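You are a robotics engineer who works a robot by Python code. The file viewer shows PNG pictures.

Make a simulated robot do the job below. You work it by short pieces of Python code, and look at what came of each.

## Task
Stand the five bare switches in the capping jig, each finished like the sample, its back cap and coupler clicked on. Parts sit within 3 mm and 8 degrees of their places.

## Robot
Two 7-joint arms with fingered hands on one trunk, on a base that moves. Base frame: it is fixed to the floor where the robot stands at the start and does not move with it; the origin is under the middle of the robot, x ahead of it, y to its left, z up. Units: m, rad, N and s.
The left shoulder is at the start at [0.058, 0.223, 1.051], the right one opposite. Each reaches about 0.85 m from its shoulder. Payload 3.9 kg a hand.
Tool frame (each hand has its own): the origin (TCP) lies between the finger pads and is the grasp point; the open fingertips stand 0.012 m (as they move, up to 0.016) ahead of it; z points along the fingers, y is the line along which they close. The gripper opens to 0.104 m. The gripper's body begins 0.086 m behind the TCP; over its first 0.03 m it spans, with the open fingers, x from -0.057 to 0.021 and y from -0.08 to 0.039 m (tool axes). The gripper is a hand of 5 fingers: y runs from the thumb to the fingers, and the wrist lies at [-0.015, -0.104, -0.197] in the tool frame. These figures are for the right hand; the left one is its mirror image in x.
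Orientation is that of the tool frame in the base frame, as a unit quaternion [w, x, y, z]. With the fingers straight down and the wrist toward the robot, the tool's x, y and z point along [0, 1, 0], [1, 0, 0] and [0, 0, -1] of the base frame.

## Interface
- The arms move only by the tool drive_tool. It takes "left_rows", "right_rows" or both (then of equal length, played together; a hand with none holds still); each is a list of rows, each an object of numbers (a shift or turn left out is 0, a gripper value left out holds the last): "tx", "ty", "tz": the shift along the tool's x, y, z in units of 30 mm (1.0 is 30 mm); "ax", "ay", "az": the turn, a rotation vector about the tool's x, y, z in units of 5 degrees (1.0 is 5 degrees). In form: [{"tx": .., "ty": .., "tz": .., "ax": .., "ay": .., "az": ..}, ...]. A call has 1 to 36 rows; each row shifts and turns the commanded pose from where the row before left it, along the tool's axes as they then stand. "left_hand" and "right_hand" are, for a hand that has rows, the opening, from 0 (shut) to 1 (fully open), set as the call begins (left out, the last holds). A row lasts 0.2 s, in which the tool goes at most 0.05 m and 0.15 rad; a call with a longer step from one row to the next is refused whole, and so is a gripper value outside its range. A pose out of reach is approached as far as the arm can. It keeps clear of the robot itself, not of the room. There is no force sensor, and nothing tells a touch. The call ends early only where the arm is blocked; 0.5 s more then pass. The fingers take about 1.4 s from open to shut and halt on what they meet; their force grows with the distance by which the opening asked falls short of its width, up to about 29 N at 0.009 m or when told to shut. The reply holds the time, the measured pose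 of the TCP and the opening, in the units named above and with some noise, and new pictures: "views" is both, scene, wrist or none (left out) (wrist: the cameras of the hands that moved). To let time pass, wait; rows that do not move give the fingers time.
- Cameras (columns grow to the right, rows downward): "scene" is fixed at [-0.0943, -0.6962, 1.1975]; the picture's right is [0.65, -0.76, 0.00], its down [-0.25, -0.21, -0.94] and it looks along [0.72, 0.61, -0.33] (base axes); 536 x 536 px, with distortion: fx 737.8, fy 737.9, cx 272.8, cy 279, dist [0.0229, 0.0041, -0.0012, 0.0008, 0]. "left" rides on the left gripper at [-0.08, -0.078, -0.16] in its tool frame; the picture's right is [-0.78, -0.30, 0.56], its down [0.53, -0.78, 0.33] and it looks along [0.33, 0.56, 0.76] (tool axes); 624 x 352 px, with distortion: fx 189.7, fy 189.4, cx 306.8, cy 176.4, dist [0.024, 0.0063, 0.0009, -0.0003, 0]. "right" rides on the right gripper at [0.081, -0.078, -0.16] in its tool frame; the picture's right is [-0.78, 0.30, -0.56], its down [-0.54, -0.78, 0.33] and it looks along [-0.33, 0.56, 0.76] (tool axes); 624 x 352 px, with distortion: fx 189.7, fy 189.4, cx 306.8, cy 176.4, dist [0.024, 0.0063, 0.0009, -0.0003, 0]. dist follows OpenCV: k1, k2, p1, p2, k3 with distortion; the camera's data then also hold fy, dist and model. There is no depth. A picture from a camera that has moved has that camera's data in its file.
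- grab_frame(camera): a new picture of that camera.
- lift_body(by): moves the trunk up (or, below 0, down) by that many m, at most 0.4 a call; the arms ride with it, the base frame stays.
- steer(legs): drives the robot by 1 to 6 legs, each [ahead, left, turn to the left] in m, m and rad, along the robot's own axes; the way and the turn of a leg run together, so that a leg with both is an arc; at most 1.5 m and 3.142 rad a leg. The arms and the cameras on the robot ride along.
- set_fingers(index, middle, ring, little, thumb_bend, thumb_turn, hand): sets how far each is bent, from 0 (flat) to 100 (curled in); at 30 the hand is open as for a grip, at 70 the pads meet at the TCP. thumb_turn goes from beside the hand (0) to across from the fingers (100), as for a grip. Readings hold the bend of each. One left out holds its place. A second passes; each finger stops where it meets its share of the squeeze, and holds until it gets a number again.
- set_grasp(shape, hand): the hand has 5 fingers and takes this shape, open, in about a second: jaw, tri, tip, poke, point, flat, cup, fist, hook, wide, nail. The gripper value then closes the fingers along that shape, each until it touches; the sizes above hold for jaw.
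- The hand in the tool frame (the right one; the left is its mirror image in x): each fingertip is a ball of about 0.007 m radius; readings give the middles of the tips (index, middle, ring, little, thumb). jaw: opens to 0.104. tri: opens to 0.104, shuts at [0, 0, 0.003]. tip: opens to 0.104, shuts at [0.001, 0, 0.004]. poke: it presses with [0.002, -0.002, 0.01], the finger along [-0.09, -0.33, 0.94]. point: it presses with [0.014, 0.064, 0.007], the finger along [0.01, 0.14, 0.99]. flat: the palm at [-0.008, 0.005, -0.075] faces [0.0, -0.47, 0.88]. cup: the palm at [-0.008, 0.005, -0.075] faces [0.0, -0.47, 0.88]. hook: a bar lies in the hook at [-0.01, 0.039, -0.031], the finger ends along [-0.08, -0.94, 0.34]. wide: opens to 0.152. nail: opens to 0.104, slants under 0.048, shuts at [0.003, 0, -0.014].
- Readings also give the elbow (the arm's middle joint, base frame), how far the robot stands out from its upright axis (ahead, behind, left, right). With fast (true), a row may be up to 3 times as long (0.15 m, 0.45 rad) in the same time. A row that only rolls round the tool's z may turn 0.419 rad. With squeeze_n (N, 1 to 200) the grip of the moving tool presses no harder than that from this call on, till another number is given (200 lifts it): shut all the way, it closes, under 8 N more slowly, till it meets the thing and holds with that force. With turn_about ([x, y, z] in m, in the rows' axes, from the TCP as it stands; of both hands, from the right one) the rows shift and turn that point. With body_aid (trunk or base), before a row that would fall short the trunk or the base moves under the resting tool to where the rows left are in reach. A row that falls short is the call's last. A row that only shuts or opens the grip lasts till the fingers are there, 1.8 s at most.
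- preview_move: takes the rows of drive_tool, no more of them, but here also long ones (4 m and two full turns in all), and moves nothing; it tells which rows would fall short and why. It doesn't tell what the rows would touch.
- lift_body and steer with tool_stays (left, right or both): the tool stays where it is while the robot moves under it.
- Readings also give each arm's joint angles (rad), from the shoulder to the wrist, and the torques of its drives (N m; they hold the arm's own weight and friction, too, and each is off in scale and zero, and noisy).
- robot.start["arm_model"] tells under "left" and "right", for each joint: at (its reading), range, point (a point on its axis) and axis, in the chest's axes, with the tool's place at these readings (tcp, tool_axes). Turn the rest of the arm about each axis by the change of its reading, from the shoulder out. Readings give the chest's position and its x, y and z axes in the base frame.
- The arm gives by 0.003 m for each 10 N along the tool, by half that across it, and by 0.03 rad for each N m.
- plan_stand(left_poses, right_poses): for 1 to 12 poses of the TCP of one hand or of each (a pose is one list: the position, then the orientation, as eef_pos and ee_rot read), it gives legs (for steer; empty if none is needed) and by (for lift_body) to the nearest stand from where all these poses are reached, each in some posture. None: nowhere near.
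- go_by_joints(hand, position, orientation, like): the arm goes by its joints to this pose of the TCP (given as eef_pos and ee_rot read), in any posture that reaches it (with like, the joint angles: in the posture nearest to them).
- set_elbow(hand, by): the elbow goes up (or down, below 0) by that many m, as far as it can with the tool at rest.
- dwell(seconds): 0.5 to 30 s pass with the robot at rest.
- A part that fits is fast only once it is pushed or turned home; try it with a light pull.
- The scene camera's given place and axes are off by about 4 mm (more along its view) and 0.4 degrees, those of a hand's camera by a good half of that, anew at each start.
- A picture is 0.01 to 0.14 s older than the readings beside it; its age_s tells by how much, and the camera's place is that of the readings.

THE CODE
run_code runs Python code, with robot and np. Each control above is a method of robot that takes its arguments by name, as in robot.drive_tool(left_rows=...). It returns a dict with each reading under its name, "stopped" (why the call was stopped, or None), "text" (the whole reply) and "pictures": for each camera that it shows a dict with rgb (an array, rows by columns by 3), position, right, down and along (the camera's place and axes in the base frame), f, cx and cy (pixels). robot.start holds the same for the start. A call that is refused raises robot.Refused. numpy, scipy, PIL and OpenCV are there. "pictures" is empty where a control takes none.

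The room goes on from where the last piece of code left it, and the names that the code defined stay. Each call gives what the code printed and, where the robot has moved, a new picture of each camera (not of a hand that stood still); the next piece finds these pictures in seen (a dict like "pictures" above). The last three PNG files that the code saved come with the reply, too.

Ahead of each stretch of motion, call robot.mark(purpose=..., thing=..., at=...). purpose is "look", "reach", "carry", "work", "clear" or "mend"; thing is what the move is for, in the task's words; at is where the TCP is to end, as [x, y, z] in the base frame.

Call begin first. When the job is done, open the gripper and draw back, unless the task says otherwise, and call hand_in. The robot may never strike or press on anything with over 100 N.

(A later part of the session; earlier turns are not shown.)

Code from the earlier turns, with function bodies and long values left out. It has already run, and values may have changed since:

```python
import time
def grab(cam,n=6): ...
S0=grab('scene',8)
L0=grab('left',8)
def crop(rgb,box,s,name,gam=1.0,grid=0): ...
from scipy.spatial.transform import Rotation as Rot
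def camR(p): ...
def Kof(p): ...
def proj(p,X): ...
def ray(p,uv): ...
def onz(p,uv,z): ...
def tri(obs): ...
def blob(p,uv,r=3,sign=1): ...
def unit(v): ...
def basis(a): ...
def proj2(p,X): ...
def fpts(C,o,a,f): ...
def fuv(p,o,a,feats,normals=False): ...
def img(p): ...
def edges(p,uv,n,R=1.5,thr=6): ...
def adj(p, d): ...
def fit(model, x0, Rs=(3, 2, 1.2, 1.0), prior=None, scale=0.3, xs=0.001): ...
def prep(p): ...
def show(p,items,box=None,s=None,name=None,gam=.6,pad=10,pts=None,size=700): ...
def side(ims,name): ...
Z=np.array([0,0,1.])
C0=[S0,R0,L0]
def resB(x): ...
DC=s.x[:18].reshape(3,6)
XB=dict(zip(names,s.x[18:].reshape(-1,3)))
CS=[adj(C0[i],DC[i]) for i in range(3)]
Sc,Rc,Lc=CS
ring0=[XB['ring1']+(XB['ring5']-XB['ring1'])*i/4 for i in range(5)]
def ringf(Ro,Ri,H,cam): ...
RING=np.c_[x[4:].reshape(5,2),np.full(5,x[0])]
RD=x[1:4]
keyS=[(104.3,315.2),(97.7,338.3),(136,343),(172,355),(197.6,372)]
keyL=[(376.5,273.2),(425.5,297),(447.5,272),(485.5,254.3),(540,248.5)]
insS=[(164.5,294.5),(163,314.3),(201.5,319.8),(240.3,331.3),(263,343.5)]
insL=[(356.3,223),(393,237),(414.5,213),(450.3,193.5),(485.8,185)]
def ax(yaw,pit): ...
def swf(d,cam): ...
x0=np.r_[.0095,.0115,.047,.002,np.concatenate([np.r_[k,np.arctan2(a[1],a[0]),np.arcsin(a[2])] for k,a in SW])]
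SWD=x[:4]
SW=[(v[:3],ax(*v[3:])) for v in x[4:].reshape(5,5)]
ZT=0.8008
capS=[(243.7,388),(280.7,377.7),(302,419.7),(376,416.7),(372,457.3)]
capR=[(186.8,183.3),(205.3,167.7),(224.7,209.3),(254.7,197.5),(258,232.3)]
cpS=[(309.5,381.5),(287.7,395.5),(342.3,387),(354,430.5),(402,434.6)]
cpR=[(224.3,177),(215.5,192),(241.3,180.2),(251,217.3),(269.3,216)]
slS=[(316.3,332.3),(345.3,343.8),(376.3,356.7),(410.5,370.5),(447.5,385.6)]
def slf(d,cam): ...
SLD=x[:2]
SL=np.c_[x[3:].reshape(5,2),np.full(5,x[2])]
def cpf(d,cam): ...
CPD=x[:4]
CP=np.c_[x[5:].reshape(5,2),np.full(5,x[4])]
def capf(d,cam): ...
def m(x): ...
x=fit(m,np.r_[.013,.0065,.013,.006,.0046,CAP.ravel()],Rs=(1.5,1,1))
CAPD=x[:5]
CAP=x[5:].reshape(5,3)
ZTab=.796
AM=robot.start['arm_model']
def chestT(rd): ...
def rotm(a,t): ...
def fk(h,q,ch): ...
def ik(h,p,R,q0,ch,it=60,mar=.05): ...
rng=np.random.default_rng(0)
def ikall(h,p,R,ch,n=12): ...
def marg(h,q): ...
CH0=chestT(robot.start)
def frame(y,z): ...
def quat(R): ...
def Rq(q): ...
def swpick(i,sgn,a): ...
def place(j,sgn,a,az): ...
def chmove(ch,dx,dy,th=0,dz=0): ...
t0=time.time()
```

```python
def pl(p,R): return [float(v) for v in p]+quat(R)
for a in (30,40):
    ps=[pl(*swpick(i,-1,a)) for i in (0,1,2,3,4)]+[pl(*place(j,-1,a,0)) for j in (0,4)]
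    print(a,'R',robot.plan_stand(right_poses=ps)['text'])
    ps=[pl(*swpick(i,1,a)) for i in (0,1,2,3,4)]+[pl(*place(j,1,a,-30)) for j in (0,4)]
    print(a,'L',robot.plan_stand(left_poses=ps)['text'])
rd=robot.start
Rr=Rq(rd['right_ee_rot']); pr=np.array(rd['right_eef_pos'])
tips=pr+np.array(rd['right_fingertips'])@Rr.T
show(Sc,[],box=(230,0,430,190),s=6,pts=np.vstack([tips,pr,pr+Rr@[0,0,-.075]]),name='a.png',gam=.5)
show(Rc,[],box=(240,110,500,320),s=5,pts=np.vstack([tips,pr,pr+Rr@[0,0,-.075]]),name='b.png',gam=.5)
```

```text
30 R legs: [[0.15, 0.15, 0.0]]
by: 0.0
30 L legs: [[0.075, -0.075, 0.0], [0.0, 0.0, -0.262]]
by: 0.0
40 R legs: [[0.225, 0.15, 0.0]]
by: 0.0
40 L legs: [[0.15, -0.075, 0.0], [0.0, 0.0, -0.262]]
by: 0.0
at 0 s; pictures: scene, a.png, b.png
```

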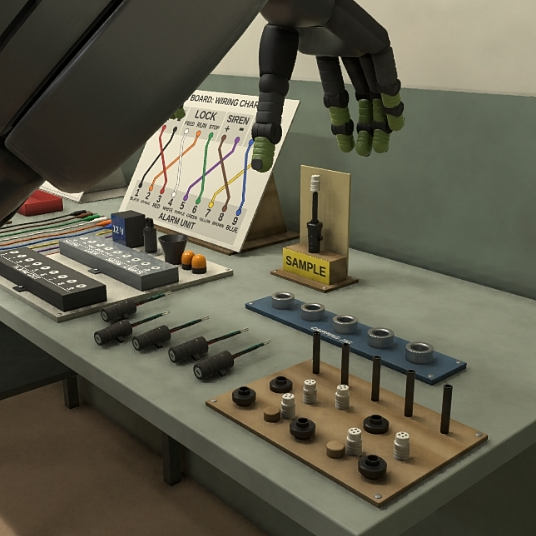

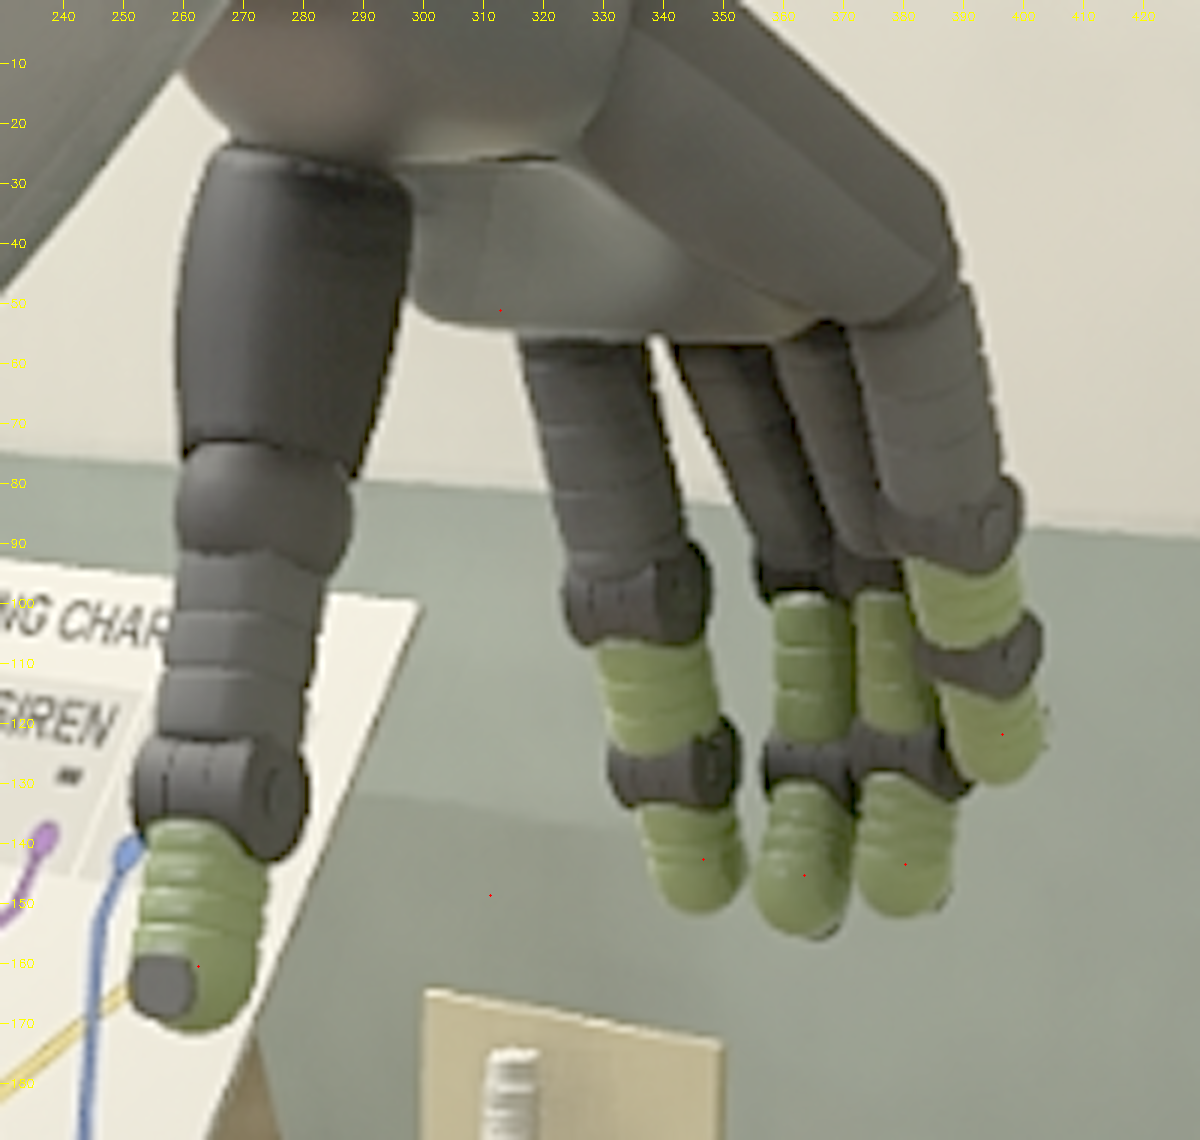

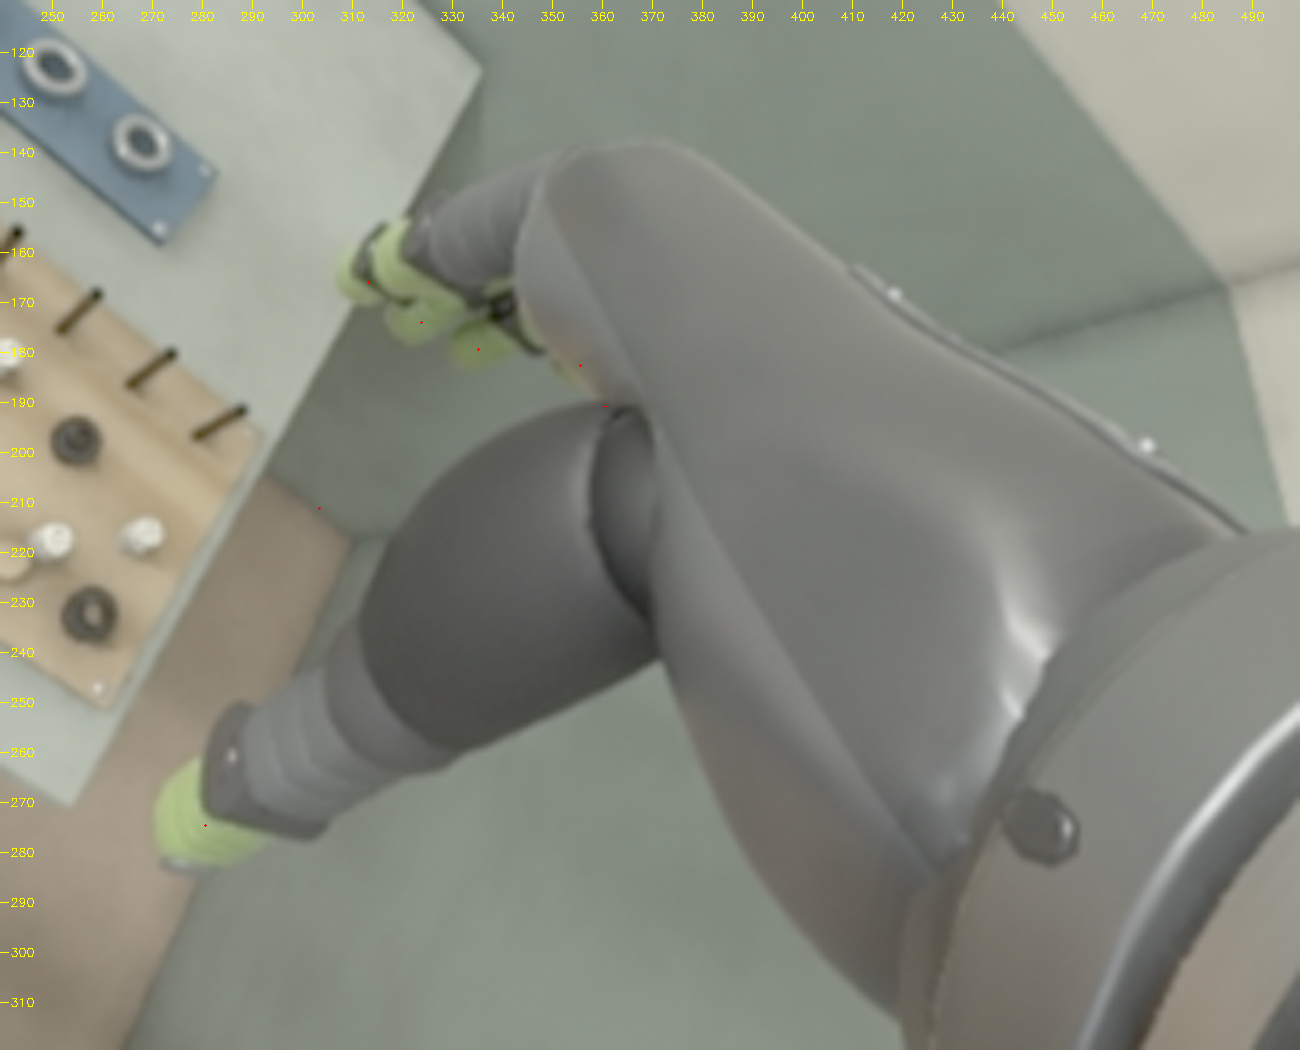

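```python
def ikn(h,p,R,q0,ch,it=12,step=.05):
    # track with a push away from the limits
    q,e=ik(h,p,R,q0,ch,20,.0); lo,hi=AM[h]['_r'].T
    for k in range(it):
        pp,RR,P,Ax=fk(h,q,ch); J=np.vstack([np.cross(Ax,pp-P).T,.25*Ax.T]); n=np.linalg.svd(J)[2][-1]
        cost=lambda q:(1/(q-lo+.05)**2+1/(hi-q+.05)**2).sum()
        c=[cost(np.clip(q+s*step*n,lo,hi)) for s in (-1,0,1)]; s=np.argmin(c)-1
        if s==0: break
        q,e=ik(h,p,R,np.clip(q+s*step*n,lo,hi),ch,6,.0)
    return q,e
def interp(p0,R0,p1,R1,n):
    rv=Rot.from_matrix(R0.T@R1).as_rotvec()
    return [(p0+(p1-p0)*t,R0@Rot.from_rotvec(rv*t).as_matrix()) for t in np.linspace(0,1,n+1)[1:]]
def down(psi): psi=np.radians(psi); return frame([np.cos(psi),np.sin(psi),0],-Z)
def simpath(h,q,ch,poses,n=6):
    p,R=fk(h,q,ch)[:2]; out=[]
    for p1,R1 in poses:
        mm=9;ee=0
        for pp,RR in interp(p,R,p1,R1,n):
            q,e=ikn(h,pp,RR,q,ch,3); mm=min(mm,marg(h,q)); ee=max(ee,e)
        out.append((mm,ee,q.copy())); p,R=p1,R1
    return out
poses=[swpick(0,-1,35),place(0,-1,35,-10),swpick(1,-1,40),place(1,-1,40,-10),swpick(4,-1,40),place(4,-1,40,-20),
 (CAP[0],down(0)),(RING[0]+[0,0,.03],down(0)),(CAP[4],down(-20)),(RING[4]+[0,0,.17],down(0)),(SL[4],down(0)),(RING[0]+[0,0,.17],down(0)),(CAP[0],down(-90)),(CAP[4],down(-90))]
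for dx,dy in [(.05,.2),(.05,.28),(.1,.15),(.1,.22),(.1,.3),(.14,.2)]:
    ch=chmove(CH0,dx,dy); o=simpath('right',robot.start['right_joint angles'],ch,poses)
    print(dx,dy,' '.join('%.2f%s'%(m,'!' if e>1e-3 else '') for m,e,q in o))
    if (dx,dy)==(.1,.22):
        for m,e,q in o: print('   ',q.round(2),fk('right',q,ch)[2][3].round(2))
print('chart',tri([(Sc,(299,100)),(Lc,(231,75))]))
print('lamp',tri([(Sc,(199,261)),(Lc,(319,190))]),tri([(Sc,(188,257)),(Lc,(310,194))]))
print('horn',tri([(Sc,(173,238)),(Lc,(293,197))]))
crop(S0['rgb'],(40,190,250,320),6,'a.png',.6,10)
crop(L0['rgb'],(130,150,380,352),5,'b.png',.6,10)
```

```text
0.05 0.2 0.00! 0.00! 0.00! 0.00! 0.00! 0.00! 0.07 0.11 0.27 0.42 0.51 0.10 0.21 0.34
0.05 0.28 0.00! 0.00! 0.00! 0.00! 0.03 0.00! 0.19 0.20 0.36 0.40 0.46 0.22 0.33 0.46
0.1 0.15 0.00! 0.00! 0.00! 0.00! 0.00! 0.00! 0.00! 0.05 0.26 0.37 0.62 0.09 0.12 0.12
0.1 0.22 0.00! 0.00! 0.00! 0.00! 0.00! 0.00! 0.13 0.18 0.40 0.56 0.65 0.19 0.17 0.19
    [-1.15  2.57  1.19  1.79  1.96 -1.79  2.65] [ 0.44 -0.17  1.12]
    [-1.15  2.48  1.11  1.79  0.85 -1.67  3.  ] [ 0.42 -0.19  1.11]
    [-1.15  2.57  1.11  1.83  2.01 -1.87  2.64] [ 0.44 -0.17  1.11]
    [-1.15  2.33  1.08  1.86  0.8  -1.63  3.  ] [ 0.39 -0.23  1.1 ]
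    [-1.04  2.5   0.76  1.63  1.88 -1.87  2.24] [ 0.42 -0.19  1.13]
    [-1.15  1.99  1.01  1.8   0.63 -1.51  3.  ] [ 0.31 -0.29  1.08]
    [-0.71  1.05  0.96  2.37  1.13 -1.21  0.37] [ 0.05 -0.3   0.95]
    [-0.88  2.33  0.82  1.75  1.25 -0.77  1.11] [ 0.37 -0.23  1.16]
    [-0.46  0.88  1.09  1.94  1.09 -1.39  0.07] [ 0.05 -0.27  0.89]
    [-0.44  2.    0.62  1.35  1.89 -0.97  0.05] [ 0.26 -0.3   1.16]
    [-0.15  1.27  0.67  1.52  1.41 -1.25 -0.25] [ 0.15 -0.32  0.96]
    [-0.59  2.38  0.82  1.66  1.65 -0.93  0.82] [ 0.34 -0.22  1.22]
    [-0.4   2.05  0.24  2.35  1.26 -1.57  2.63] [ 0.26 -0.29  1.17]
    [ 0.6   1.92 -0.82  2.04  1.07 -1.33  2.02] [ 0.13 -0.32  1.15]
0.1 0.3 0.00! 0.00! 0.00! 0.00! 0.02 0.00 0.21 0.33 0.52 0.54 0.64 0.32 0.29 0.34
0.14 0.2 0.00! 0.00! 0.00! 0.00! 0.00! 0.00! 0.00 0.03 0.27 0.46 0.60 0.23 0.01 0.04
chart (array([0.9988, 0.1754, 1.0652]), array([ 0.0319, -0.0456,  0.0208,  0.0613]))
lamp (array([0.7211, 0.1663, 0.8232]), array([-0.2667,  0.0666,  0.0692, -0.4375])) (array([0.7245, 0.196 , 0.8236]), array([ 0.0084, -0.0018, -0.0025,  0.0137]))
horn (array([0.7294, 0.2364, 0.8489]), array([ 0.3623, -0.0629, -0.1164,  0.5693]))
at 0 s; pictures: a.png, b.png
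```

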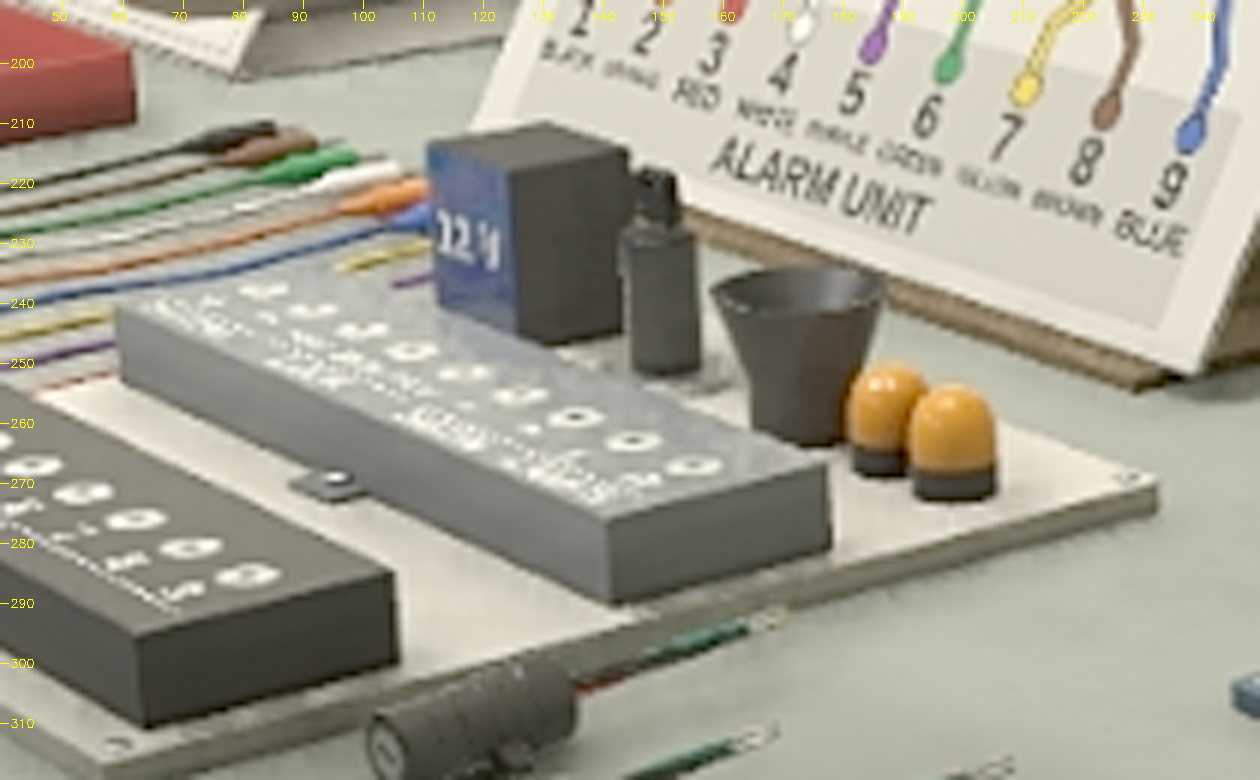

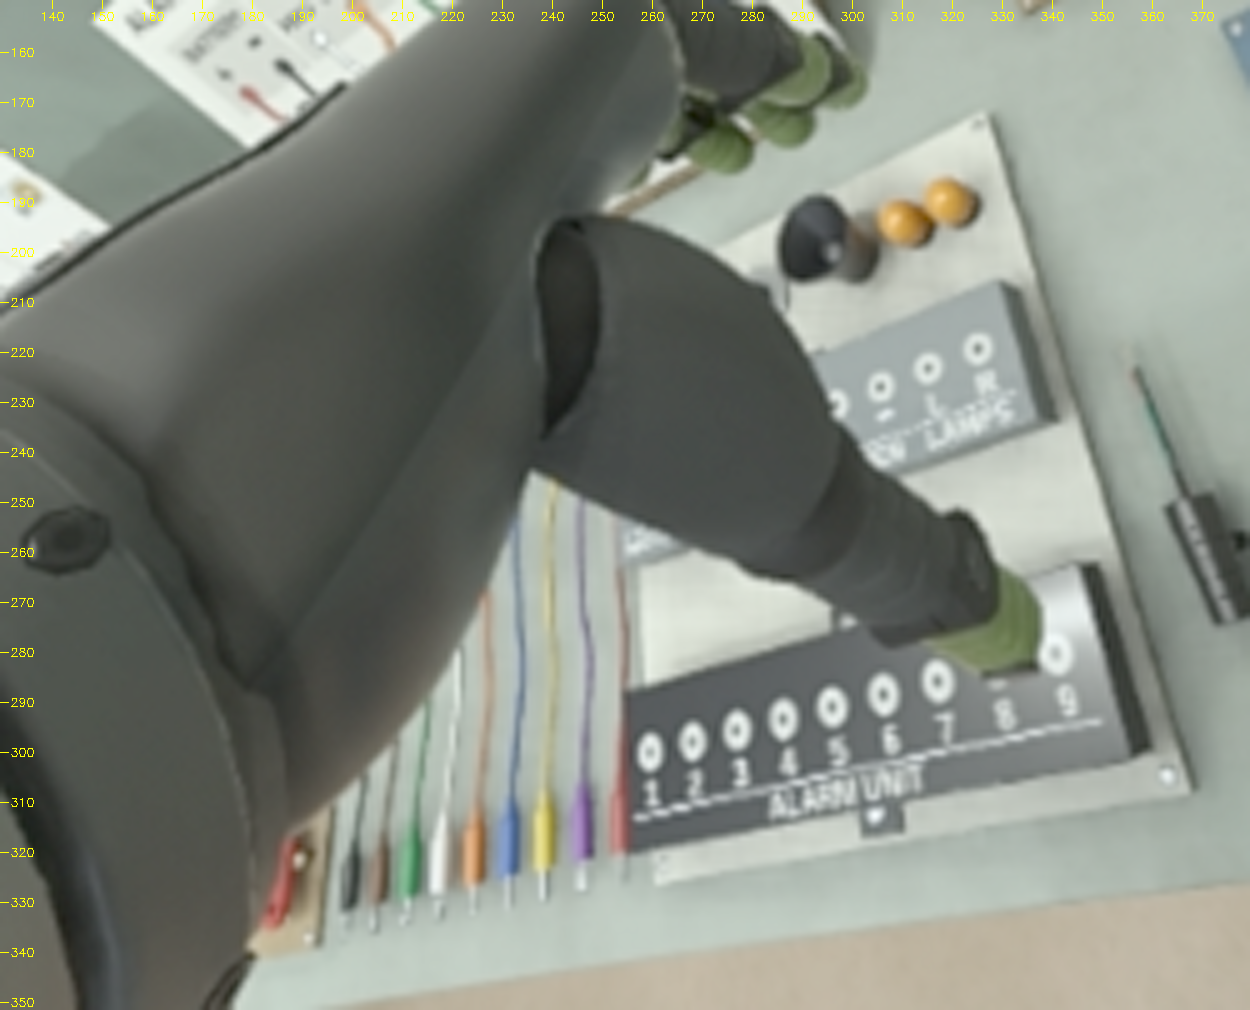

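```python
for dx,dy in [(.1,.22),(.1,.3)]:
  ch=chmove(CH0,dx,dy)
  S=ikall('right',*poses[0],ch,30); seenq=[]
  for q in S:
    q,e=ikn('right',*poses[0],q,ch,40)
    if e>1e-3 or any(np.abs(q-s).max()<.4 for s in seenq): continue
    seenq.append(q)
    o=simpath('right',q,ch,poses)
    print(dx,dy,q.round(2),' '.join('%.2f%s'%(m,'!' if e>1e-3 else '') for m,e,q in o))
    if sum(e>1e-3 for m,e,q in o)<=1 and q[0]>.5:
        for m,e,q in o: print('   ',q.round(2),fk('right',q,ch)[2][3].round(2))
```

```text
0.1 0.22 [ 2.04 -0.01 -2.34  1.26  2.27 -1.83  2.41] 0.18 0.00! 0.00! 0.02 0.03 0.03 0.14 0.18 0.43 0.51 0.62 0.42 0.04 0.08
0.1 0.22 [ 2.04 -0.01 -2.34  1.26 -0.87  1.83 -0.73] 0.18 0.27 0.21 0.25 0.15 0.18 0.05 0.18 0.23 0.00! 0.00! 0.00! 0.05 0.09
0.1 0.3 [ 2.06  0.21 -2.34  1.42 -1.01  1.82 -0.76] 0.19 0.27 0.19 0.24 0.11 0.17 0.07 0.28 0.00! 0.00! 0.00! 0.00! 0.29 0.34
0.1 0.3 [ 2.06  0.2  -2.34  1.41  2.13 -1.81  2.38] 0.19 0.05 0.03 0.04 0.05 0.09 0.38 0.39 0.56 0.54 0.63 0.48 0.17 0.24
    [ 2.06  0.2  -2.34  1.41  2.13 -1.81  2.38] [0.47 0.02 1.14]
    [ 1.3   0.84 -1.37  1.89  0.2  -1.88  2.94] [ 0.37 -0.15  0.96]
    [ 1.98  0.51 -2.17  1.69  1.96 -1.94  2.49] [ 0.45 -0.07  1.11]
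    [ 1.52  1.01 -1.59  1.89  0.4  -1.72  2.96] [ 0.34 -0.19  1.01]
    [ 2.07  0.84 -2.32  1.59  1.67 -1.95  2.07] [ 0.38 -0.16  1.11]
    [ 1.73  1.27 -1.86  1.67  0.48 -1.39  2.91] [ 0.27 -0.23  1.05]
    [ 0.98  2.06 -1.23  2.14  1.53 -0.46  0.22] [ 0.06 -0.22  1.15]
    [ 1.34  1.04 -1.04  1.67  1.04 -1.22  0.59] [ 0.33 -0.2   0.99]
    [ 1.23  2.01 -1.44  1.62  1.83 -0.59 -0.09] [ 0.05 -0.23  1.11]
    [ 1.57  1.15 -0.74  1.04  1.28 -1.47 -0.22] [ 0.31 -0.22  1.04]
    [ 0.89  1.63 -0.81  1.13  2.   -0.96 -0.61] [ 0.16 -0.25  1.07]
    [ 1.62  0.96 -0.96  1.58  1.16 -1.52  0.5 ] [ 0.36 -0.18  1.04]
    [ 1.64  1.6  -1.6   2.22  0.96 -1.84  2.15] [ 0.17 -0.25  1.05]
    [ 0.95  1.85 -1.09  1.78  1.04 -1.29  1.73] [ 0.11 -0.24  1.11]
at 0 s; pictures: none, as the robot has not moved
```

```python
def best(h,p,R,q,ch):
    q,e=ik(h,p,R,q,ch,60,0); q,e=ikn(h,p,R,q,ch,25); return (marg(h,q) if e<1e-3 else -e),q
qA=np.array([2.04,0.1,-2.34,1.3,-.9,1.83,-.73]); qP=np.array([1.3,.84,-1.37,1.89,-2.4,1.7,-.3]); qT=np.array([1.3,1.1,-1.04,1.67,1.2,-1.22,.3])
for dx,dy,th in [(.1,.18,0),(.1,.25,0),(.15,.18,0),(.15,.25,0),(.1,.25,.2),(.1,.25,-.2),(.1,.32,-.2)]:
    ch=chmove(CH0,dx,dy,th)
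    a=[best('right',*swpick(i,-1,aa),qA,ch) for i,aa in [(0,33),(1,38),(2,38),(3,40),(4,40)]]
    b=[best('right',*place(j,-1,aa,az),qP,ch) for j,aa,az in [(0,33,0),(0,33,20),(4,40,-10),(4,40,15)]]
    c=[best('right',p,R,qT,ch) for p,R in [(CAP[0],down(0)),(CAP[4],down(0)),(RING[0]+[0,0,.17],down(5)),(RING[4]+[0,0,.17],down(5)),(SL[4],down(5))]]
    print(dx,dy,th,[np.array([v[0] for v in w]).round(2) for w in (a,b,c)])
    if (dx,dy,th)==(.1,.25,0):
        for m_,q in a+b: print('  ',q.round(2),fk('right',q,ch)[2][3].round(2))
for off in [(.1,.25,0),(.15,.22,0)]:
    ps=[swpick(i,-1,aa) for i,aa in [(0,33),(1,38),(2,38),(3,40),(4,40)]]+[place(0,-1,33,10),place(4,-1,40,0),(CAP[0],down(0)),(CAP[4],down(0)),(RING[4]+[0,0,.17],down(5))]
    print(off,robot.plan_stand(right_poses=[pl(p-off,R) for p,R in ps])['text'])
```

```text
0.1 0.18 0 [array([0.17, 0.23, 0.2 , 0.17, 0.16]), array([0.3 , 0.11, 0.22, 0.06]), array([0.04, 0.48, 0.67, 0.66, 0.8 ])]
0.1 0.25 0 [array([0.19, 0.22, 0.2 , 0.14, 0.13]), array([0.26, 0.  , 0.18, 0.14]), array([0.22, 0.55, 0.67, 0.65, 0.88])]
   [ 2.05  0.09 -2.31  1.36 -0.96  1.81 -0.69] [0.47 0.01 1.14]
   [ 2.08  0.31 -2.3   1.66 -1.01  1.79 -0.62] [ 0.46 -0.06  1.15]
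   [ 2.09  0.42 -2.35  1.61 -1.08  1.81 -0.73] [ 0.45 -0.09  1.14]
   [ 2.08  0.56 -2.38  1.55 -1.16  1.87 -0.85] [ 0.43 -0.14  1.13]
   [ 2.11  0.7  -2.4   1.62 -1.32  1.88 -0.96] [ 0.4  -0.17  1.13]
   [ 1.96  0.69 -2.25  1.97 -2.6   1.63  0.3 ] [ 0.42 -0.17  1.1 ]
   [ 2.14  0.81 -2.51  2.06 -2.86  1.25  0.25] [ 0.38 -0.2   1.13]
   [ 1.99  1.27 -2.18  1.82 -2.68  1.31 -0.18] [ 0.27 -0.28  1.07]
   [ 0.45  1.44 -0.48  1.81 -2.72  0.85 -0.76] [ 0.19 -0.3   1.01]
0.15 0.18 0 [array([0.24, 0.3 , 0.26, 0.2 , 0.18]), array([0.22, 0.08, 0.17, 0.  ]), array([-0.02,  0.34,  0.63,  0.63,  0.67])]
0.15 0.25 0 [array([0.25, 0.27, 0.21, 0.16, 0.12]), array([ 0.25, -0.01,  0.12,  0.08]), array([0.13, 0.41, 0.64, 0.62, 0.74])]
0.1 0.25 0.2 [array([0.21, 0.21, 0.17, 0.1 , 0.06]), array([ 0.19, -0.01,  0.16,  0.14]), array([0.19, 0.26, 0.59, 0.63, 0.59])]
0.1 0.25 -0.2 [array([0.15, 0.2 , 0.19, 0.14, 0.15]), array([0.32, 0.07, 0.26, 0.16]), array([0.31, 0.85, 0.73, 0.69, 0.85])]
0.1 0.32 -0.2 [array([0.18, 0.21, 0.17, 0.14, 0.16]), array([ 0.23, -0.  ,  0.26,  0.3 ]), array([0.52, 0.83, 0.74, 0.55, 0.76])]
(0.1, 0.25, 0) legs: [[0.075, 0.0, 0.0]]
by: 0.0
(0.15, 0.22, 0) legs: []
by: 0.0
at 0 s; pictures: scene
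```

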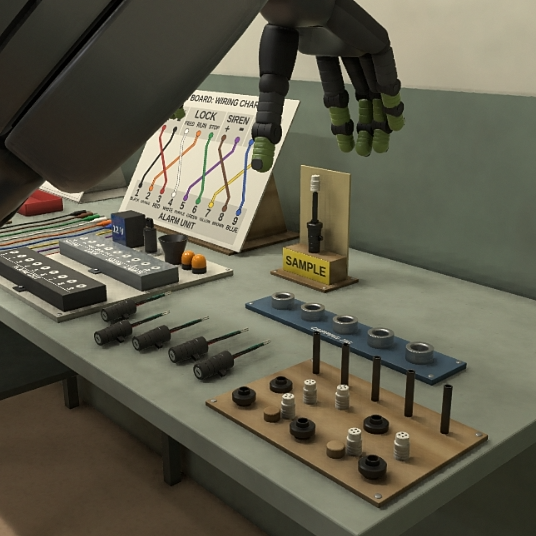

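```python
def rel(p,R,st): Rz=rotm(Z,-st[2]); return Rz@(p-[st[0],st[1],0]),Rz@R
def okp(p,R,st): return '[]' in robot.plan_stand(right_poses=[pl(*rel(p,R,st))])['text'].split('\n')[0]
ps=[swpick(i,-1,aa) for i,aa in [(0,33),(0,38),(1,40),(2,40),(3,42),(4,42)]]+[place(0,-1,33,-5),place(2,-1,40,-8),place(4,-1,42,-10),(CAP[0],down(0)),(CAP[1],down(0)),(CAP[4],down(0)),(RING[4]+[0,0,.17],down(5)),(RING[0]+[0,0,.17],down(5))]
for st in [(.1,.25,0),(.15,.22,0),(.15,.22,-.13),(.15,.27,-.13),(.18,.25,-.13)]:
    print(st,''.join('1' if okp(p,R,st) else '0' for p,R in ps))
    ch=chmove(CH0,*st)
    print(np.array([best('right',p,R,qA if i<6 else qP if i<9 else qT,ch)[0] for i,(p,R) in enumerate(ps)]).round(2))
```

```text
(0.1, 0.25, 0) 11111111111101
[0.19 0.16 0.21 0.17 0.13 0.11 0.31 0.28 0.22 0.22 0.38 0.55 0.65 0.67]
(0.15, 0.22, 0) 11111111111111
[0.26 0.22 0.26 0.22 0.17 0.15 0.21 0.28 0.17 0.04 0.18 0.38 0.63 0.63]
(0.15, 0.22, -0.13) 11111111111111
[0.22 0.19 0.25 0.21 0.18 0.16 0.27 0.33 0.23 0.08 0.23 0.58 0.67 0.69]
(0.15, 0.27, -0.13) 11111111111101
[0.23 0.21 0.25 0.2  0.16 0.14 0.3  0.25 0.2  0.23 0.37 0.64 0.66 0.69]
(0.18, 0.25, -0.13) 11111111111111
[0.27 0.23 0.29 0.24 0.17 0.16 0.24 0.25 0.17 0.11 0.24 0.53 0.65 0.66]
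at 0 s; pictures: scene
```

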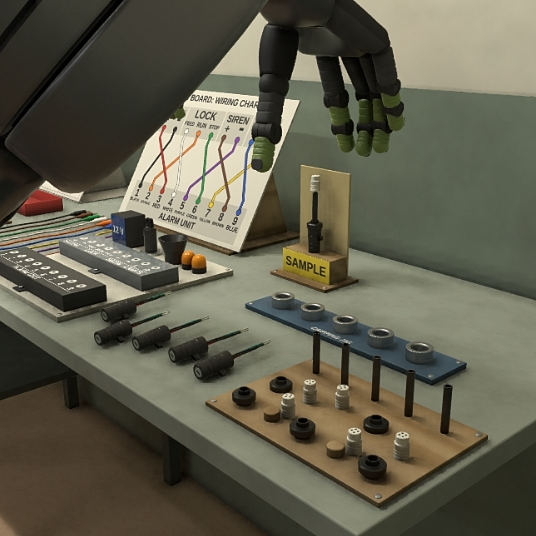

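```python
CMD={h:(np.array(robot.start[h+'_eef_pos']),Rq(robot.start[h+'_ee_rot'])) for h in ('left','right')}
LAST=dict(robot.start); LOG=[]
def note(r,h='right',quiet=False):
    global LAST
    LAST={**LAST,**{k:v for k,v in r.items() if k!='pictures'}}
    p=np.array(r[h+'_eef_pos']); R=Rq(r[h+'_ee_rot'])
    LOG.append((h,CMD[h][0].copy(),CMD[h][1].copy(),p,R,r))
    if not quiet: print('t',r['t'],'stop',r['stopped'],'p',p,'err mm',((p-CMD[h][0])*1000).round(1),'deg',np.degrees(Rot.from_matrix(R@CMD[h][1].T).as_rotvec()).round(2),'w',r[h+'_gripper_width'],'q',np.round(r[h+'_joint angles'],2))
    return r
def torows(start,poses):
    p,R=start; rows=[]
    for p1,R1 in poses:
        t=R.T@(p1-p)/.03; a=np.degrees(Rot.from_matrix(R.T@R1).as_rotvec())/5
        rows.append(dict(zip(('tx','ty','tz','ax','ay','az'),map(float,np.r_[t,a])))); p,R=p1,R1
    return rows
def plan(start,wps,v=.04,w=.13,rnd=.015,ease=True,vend=None):
    # smooth path through way points; corners rounded by about rnd
    P=[np.array(start[0],float)]; Rs=[start[1]]
    for p1,R1 in wps:
        p1=np.array(p1,float); n=max(2,int(max(np.linalg.norm(p1-P[-1])/.001,Rot.from_matrix(Rs[-1].T@R1).magnitude()/.004)))
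        for p,R in interp(P[-1],Rs[-1],p1,R1,n): P.append(p); Rs.append(R)
    P=np.array(P); Q=Rot.from_matrix(np.array(Rs)).as_quat()
    for i in range(1,len(Q)):
        if Q[i]@Q[i-1]<0: Q[i]*=-1
    if len(wps)>1 and rnd>0:
        k=min(int(rnd/.001),len(P)//2-1)
        if k>0:
            def sm(A):
                B=np.vstack([2*A[0]-A[k:0:-1],A,2*A[-1]-A[-2:-k-2:-1]]); ker=np.hanning(2*k+3)[1:-1]; ker/=ker.sum()
                return np.stack([np.convolve(B[:,j],ker,'valid') for j in range(A.shape[1])],1)
            P=sm(P); Q=sm(Q)
    RR=Rot.from_quat(Q); ds=np.maximum(np.linalg.norm(np.diff(P,axis=0),axis=1)/v,(RR[:-1].inv()*RR[1:]).magnitude()/w)
    s=np.r_[0,np.cumsum(ds)]+np.arange(len(P))*1e-9; L=s[-1]
    if ease and L>1.2:
        n=int(np.ceil(L+1.5)); wt=np.ones(n); wt[0]=.5; wt[-1]=.3; wt[-2]=min(wt[-2],.7)
    else: n=max(1,int(np.ceil(L))); wt=np.ones(n)
    ss=np.cumsum(wt)/wt.sum()*L
    out=[(np.array([np.interp(x,s,P[:,j]) for j in range(3)]),Rot.from_quat([np.interp(x,s,Q[:,j]) for j in range(4)]).as_matrix()) for x in ss]
    out[-1]=(np.array(wps[-1][0],float),wps[-1][1]); return out
def move(wps,h='right',grip=None,sq=None,hold=0,pre=0,quiet=False,**kw):
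    poses=[CMD[h]]*pre+(plan(CMD[h],wps,**kw) if wps else []); poses+= [poses[-1] if poses else CMD[h]]*hold
    for i in range(0,len(poses),36):
        ch=poses[i:i+36]; a={h+'_rows':torows(CMD[h],ch)}
        if grip is not None and i==0: a[h+'_hand']=float(grip)
        if sq is not None and i==0: a['squeeze_n']=sq
        r=robot.drive_tool(**a); CMD[h]=ch[-1]; note(r,h,quiet)
        if r['stopped']: print(r['text']); break
    return r
def prev(wps,h='right',**kw):
    poses=plan(CMD[h],wps,**kw); t=robot.preview_move(**{h+'_rows':torows(CMD[h],poses[:36])})['text']; print(len(poses),'rows:',t); return t
def mark(purpose,thing,at): robot.mark(purpose=purpose,thing=thing,at=[float(v) for v in at])
pL=np.array([.44,.36,1.10])
prev([(pL,CMD['left'][1])],'left')
```

```text
10 rows: every row is in reach
left fingertips at the last pose, as now bent (base frame): [[0.496, 0.355, 1.098], [0.497, 0.372, 1.097], [0.498, 0.389, 1.101], [0.495, 0.404, 1.12], [0.379, 0.361, 1.099]]
at 0 s; pictures: scene
```

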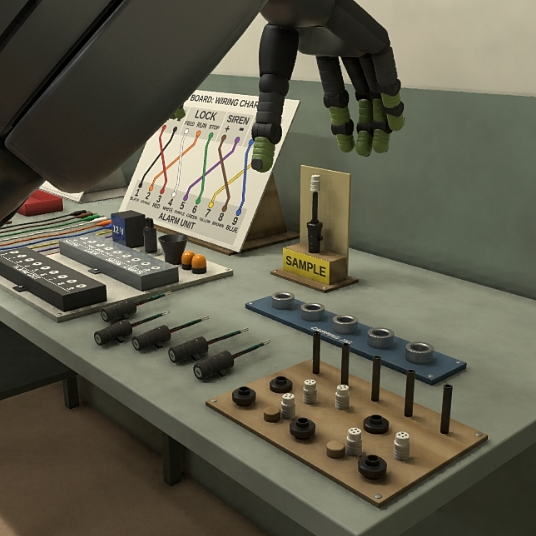

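```python
mark('reach','first bare switch',SW[4][0]+SW[4][1]*.039)
r=robot.set_grasp(shape='tip',hand='right'); note(r); print(r['right_bend'],r['right_fingertips']); TIPOPEN=r
mark('clear','room for the right arm at the switches',pL)
poses=plan(CMD['left'],[(pL,CMD['left'][1])])
r=robot.drive_tool(left_rows=torows(CMD['left'],poses),right_rows=[{}]*len(poses),right_hand=.038/.104); CMD['left']=poses[-1]
note(r,'left'); note(r); print(r['text'])
S1=prep(grab('scene',4)); R1=prep(grab('right',4)); L1=prep(grab('left',2))
print(R1['position'],R1['right'],R1['along'])
tips=np.array(r['right_eef_pos'])+np.array(r['right_fingertips'])@Rq(r['right_ee_rot']).T
show(adj(S1,DC[0]),[],box=(230,0,430,190),s=6,pts=tips,name='a.png',gam=.5)
show(adj(R1,DC[1]),[],box=(240,110,440,290),s=6,pts=tips,name='b.png',gam=.5)
```

```text
t 0.9 stop None p [ 0.3801 -0.3297  1.1032] err mm [-0.3  0.4 -0.3] deg [0. 0. 0.] w 0.1032 q [ 0.42  2.07  0.38  2.08  1.95 -1.3   0.65]
[31.0, 90.0, 92.0, 92.0, 30.0, 97.0] [[0.0009, 0.058, 0.0033], [-0.0096, -0.0032, -0.0428], [-0.0248, -0.0081, -0.0501], [-0.0359, -0.0084, -0.0553], [0.0, -0.0598, 0.0015]]
t 3.9 stop None p [0.4382 0.3614 1.1011] err mm [-1.8  1.4  1.1] deg [-0.08  0.08  0.  ] w 0.1037 q [ 2.    1.25 -1.01  1.9   1.52 -1.79  0.61]
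t 3.9 stop None p [ 0.3805 -0.3283  1.1043] err mm [0.1 1.8 0.8] deg [-0.08 -0.08  0.  ] w 0.0379 q [ 0.41  2.07  0.37  2.08  1.95 -1.29  0.65]
t: 3.9
left_eef_pos: [0.4382, 0.3614, 1.1011]
left_ee_rot: [-0.001, 0.707, 0.707, -0.001]
left_gripper_width: 0.1037
left_shape: jaw
left_bend: [30.0, 30.0, 30.0, 30.0, 30.0, 97.0]
left_fingertips: [[-0.0055, 0.0572, 0.0028], [0.0107, 0.059, 0.0042], [0.0278, 0.0601, -0.0001], [0.0434, 0.0574, -0.0187], [0.0005, -0.0591, 0.0026]]
left_joint angles: [2.0, 1.248, -1.014, 1.895, 1.518, -1.792, 0.607]
left_joint torques: [7.84, -3.17, 5.73, -2.34, -0.39, 0.7, 0.05]
left_elbow: [0.1714, 0.5286, 1.0941]
right_eef_pos: [0.3805, -0.3283, 1.1043]
right_ee_rot: [0.0, 0.707, 0.707, 0.0]
right_gripper_width: 0.0379
right_shape: tip
right_bend: [56.0, 93.0, 95.0, 96.0, 56.0, 100.0]
right_fingertips: [[-0.0002, 0.0257, 0.0038], [-0.0086, -0.0042, -0.0468], [-0.0249, -0.0069, -0.0545], [-0.0366, -0.0071, -0.0614], [-0.0004, -0.0261, 0.0034]]
right_joint angles: [0.412, 2.072, 0.374, 2.084, 1.948, -1.293, 0.651]
right_joint torques: [3.57, 10.37, 7.42, -3.22, -0.53, 0.59, 0.18]
right_elbow: [0.0359, -0.5087, 1.2124]
left joints allow a turn about the tool's z of: [1.745, -1.92]
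right joints allow a turn about the tool's z of: [1.92, -2.443]
trunk travel left (down, up): [-0.175, 0.216]
robot x, y, heading: [-0.0014, -0.0002, -0.003]
stands out: [0.514, 0.424, 0.601, 0.587]
chest position: [0.017, 0.0013, 1.0595]
chest axes: [[0.9864, 0.0, -0.1643], [0.0, 1.0, -0.0002], [0.1643, 0.0002, 0.9864]]
[ 0.3026 -0.2485  1.2625] [ 0.2959 -0.7764  0.5563] [ 0.5552 -0.3341 -0.7616]
at 4 s; pictures: scene, right, left, a.png, b.png
```

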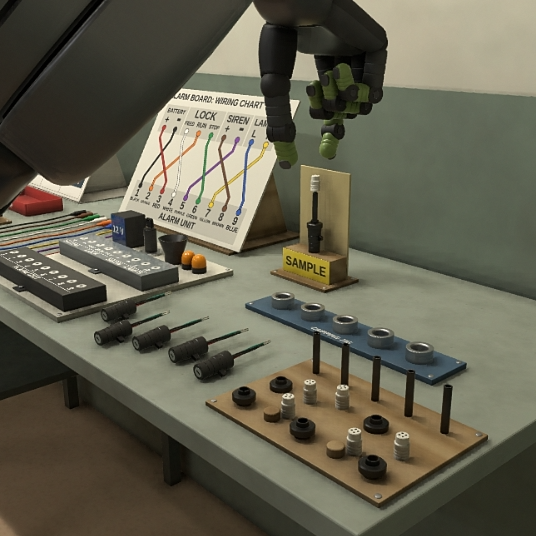

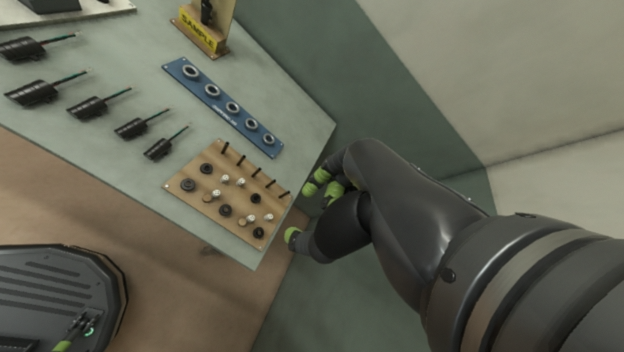

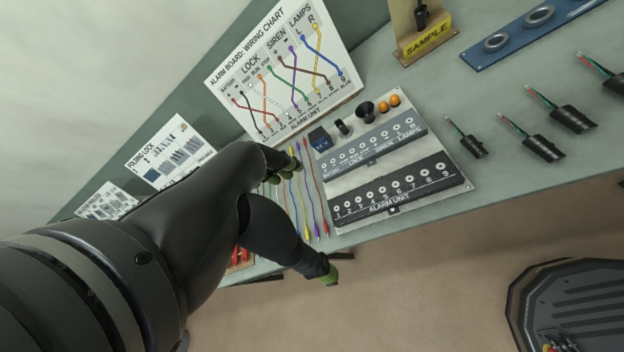

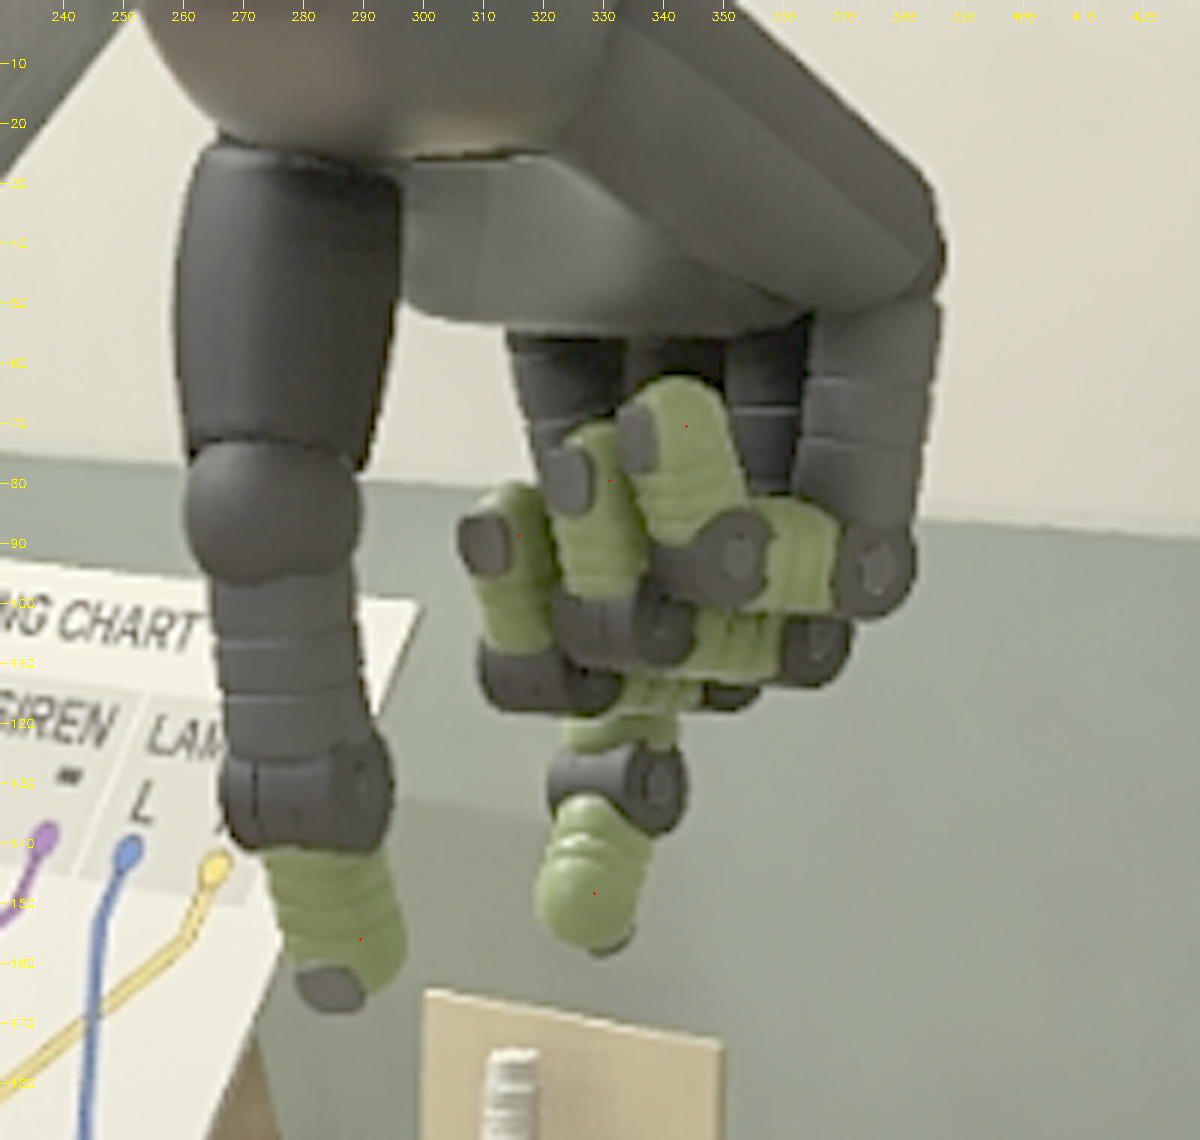

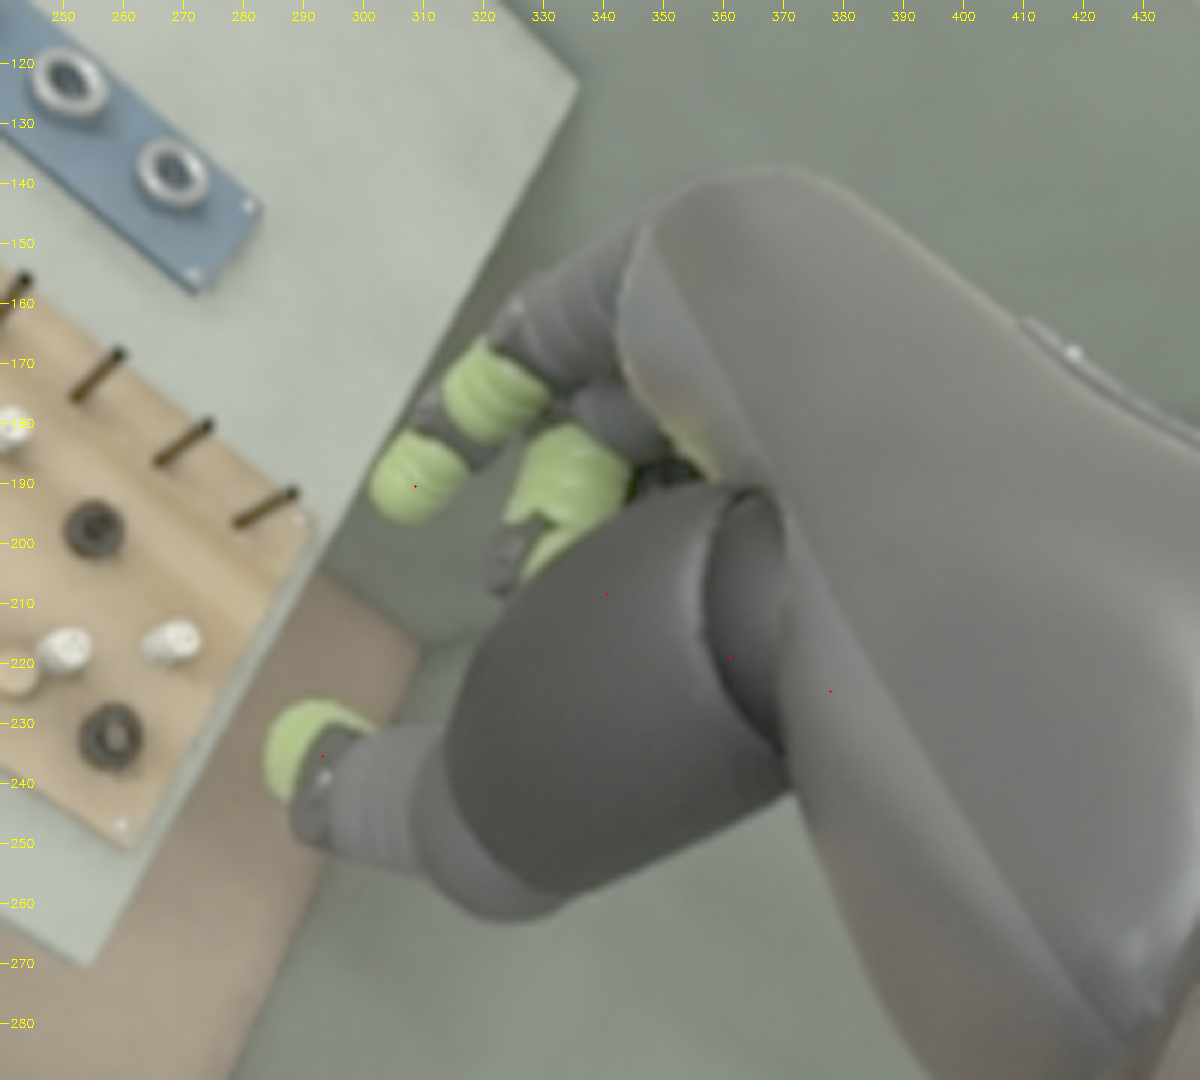

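```python
mark('reach','first bare switch',SW[4][0]+SW[4][1]*.039)
r=robot.steer(legs=[[.118,.218,-.12]])
print(r['text'])
for h in ('left','right'): CMD[h]=(np.array(r[h+'_eef_pos']),Rq(r[h+'_ee_rot']))
note(r)
S2=prep(grab('scene',6)); R2=prep(grab('right',6))
print(R2['position'])
```

```text
t: 6.1
left_eef_pos: [0.6087, 0.5205, 1.1013]
left_ee_rot: [-0.001, 0.748, 0.664, 0.0]
left_gripper_width: 0.1037
left_shape: jaw
left_bend: [30.0, 30.0, 30.0, 30.0, 30.0, 97.0]
left_fingertips: [[-0.0055, 0.0572, 0.0028], [0.0107, 0.059, 0.0042], [0.0278, 0.0601, -0.0001], [0.0434, 0.0574, -0.0187], [0.0005, -0.0591, 0.0026]]
left_joint angles: [2.002, 1.246, -1.012, 1.894, 1.518, -1.796, 0.607]
left_joint torques: [7.95, -2.46, 5.37, -2.79, -0.37, 0.69, 0.0]
left_elbow: [0.3631, 0.7149, 1.0969]
right_eef_pos: [0.4698, -0.1587, 1.104]
right_ee_rot: [-0.001, 0.747, 0.664, -0.001]
right_gripper_width: 0.0379
right_shape: tip
right_bend: [56.0, 93.0, 95.0, 96.0, 56.0, 100.0]
right_fingertips: [[-0.0002, 0.0257, 0.0038], [-0.0086, -0.0042, -0.0468], [-0.0249, -0.0069, -0.0545], [-0.0366, -0.0071, -0.0614], [-0.0004, -0.0261, 0.0034]]
right_joint angles: [0.412, 2.072, 0.374, 2.084, 1.948, -1.292, 0.651]
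right_joint torques: [3.56, 9.82, 7.57, -3.21, -0.52, 0.53, 0.16]
right_elbow: [0.1042, -0.2971, 1.2142]
trunk travel left (down, up): [-0.177, 0.215]
robot x, y, heading: [0.132, 0.213, -0.118]
stands out: [0.514, 0.424, 0.602, 0.586]
chest position: [0.15, 0.2112, 1.0594]
chest axes: [[0.9794, -0.1169, -0.1646], [0.1184, 0.993, -0.0008], [0.1636, -0.0187, 0.9864]]
t 6.1 stop None p [ 0.4698 -0.1587  1.104 ] err mm [0. 0. 0.] deg [0. 0. 0.] w 0.0379 q [ 0.41  2.07  0.37  2.08  1.95 -1.29  0.65]
[ 0.4019 -0.0682  1.2632]
at 6 s; pictures: scene, right, left
```

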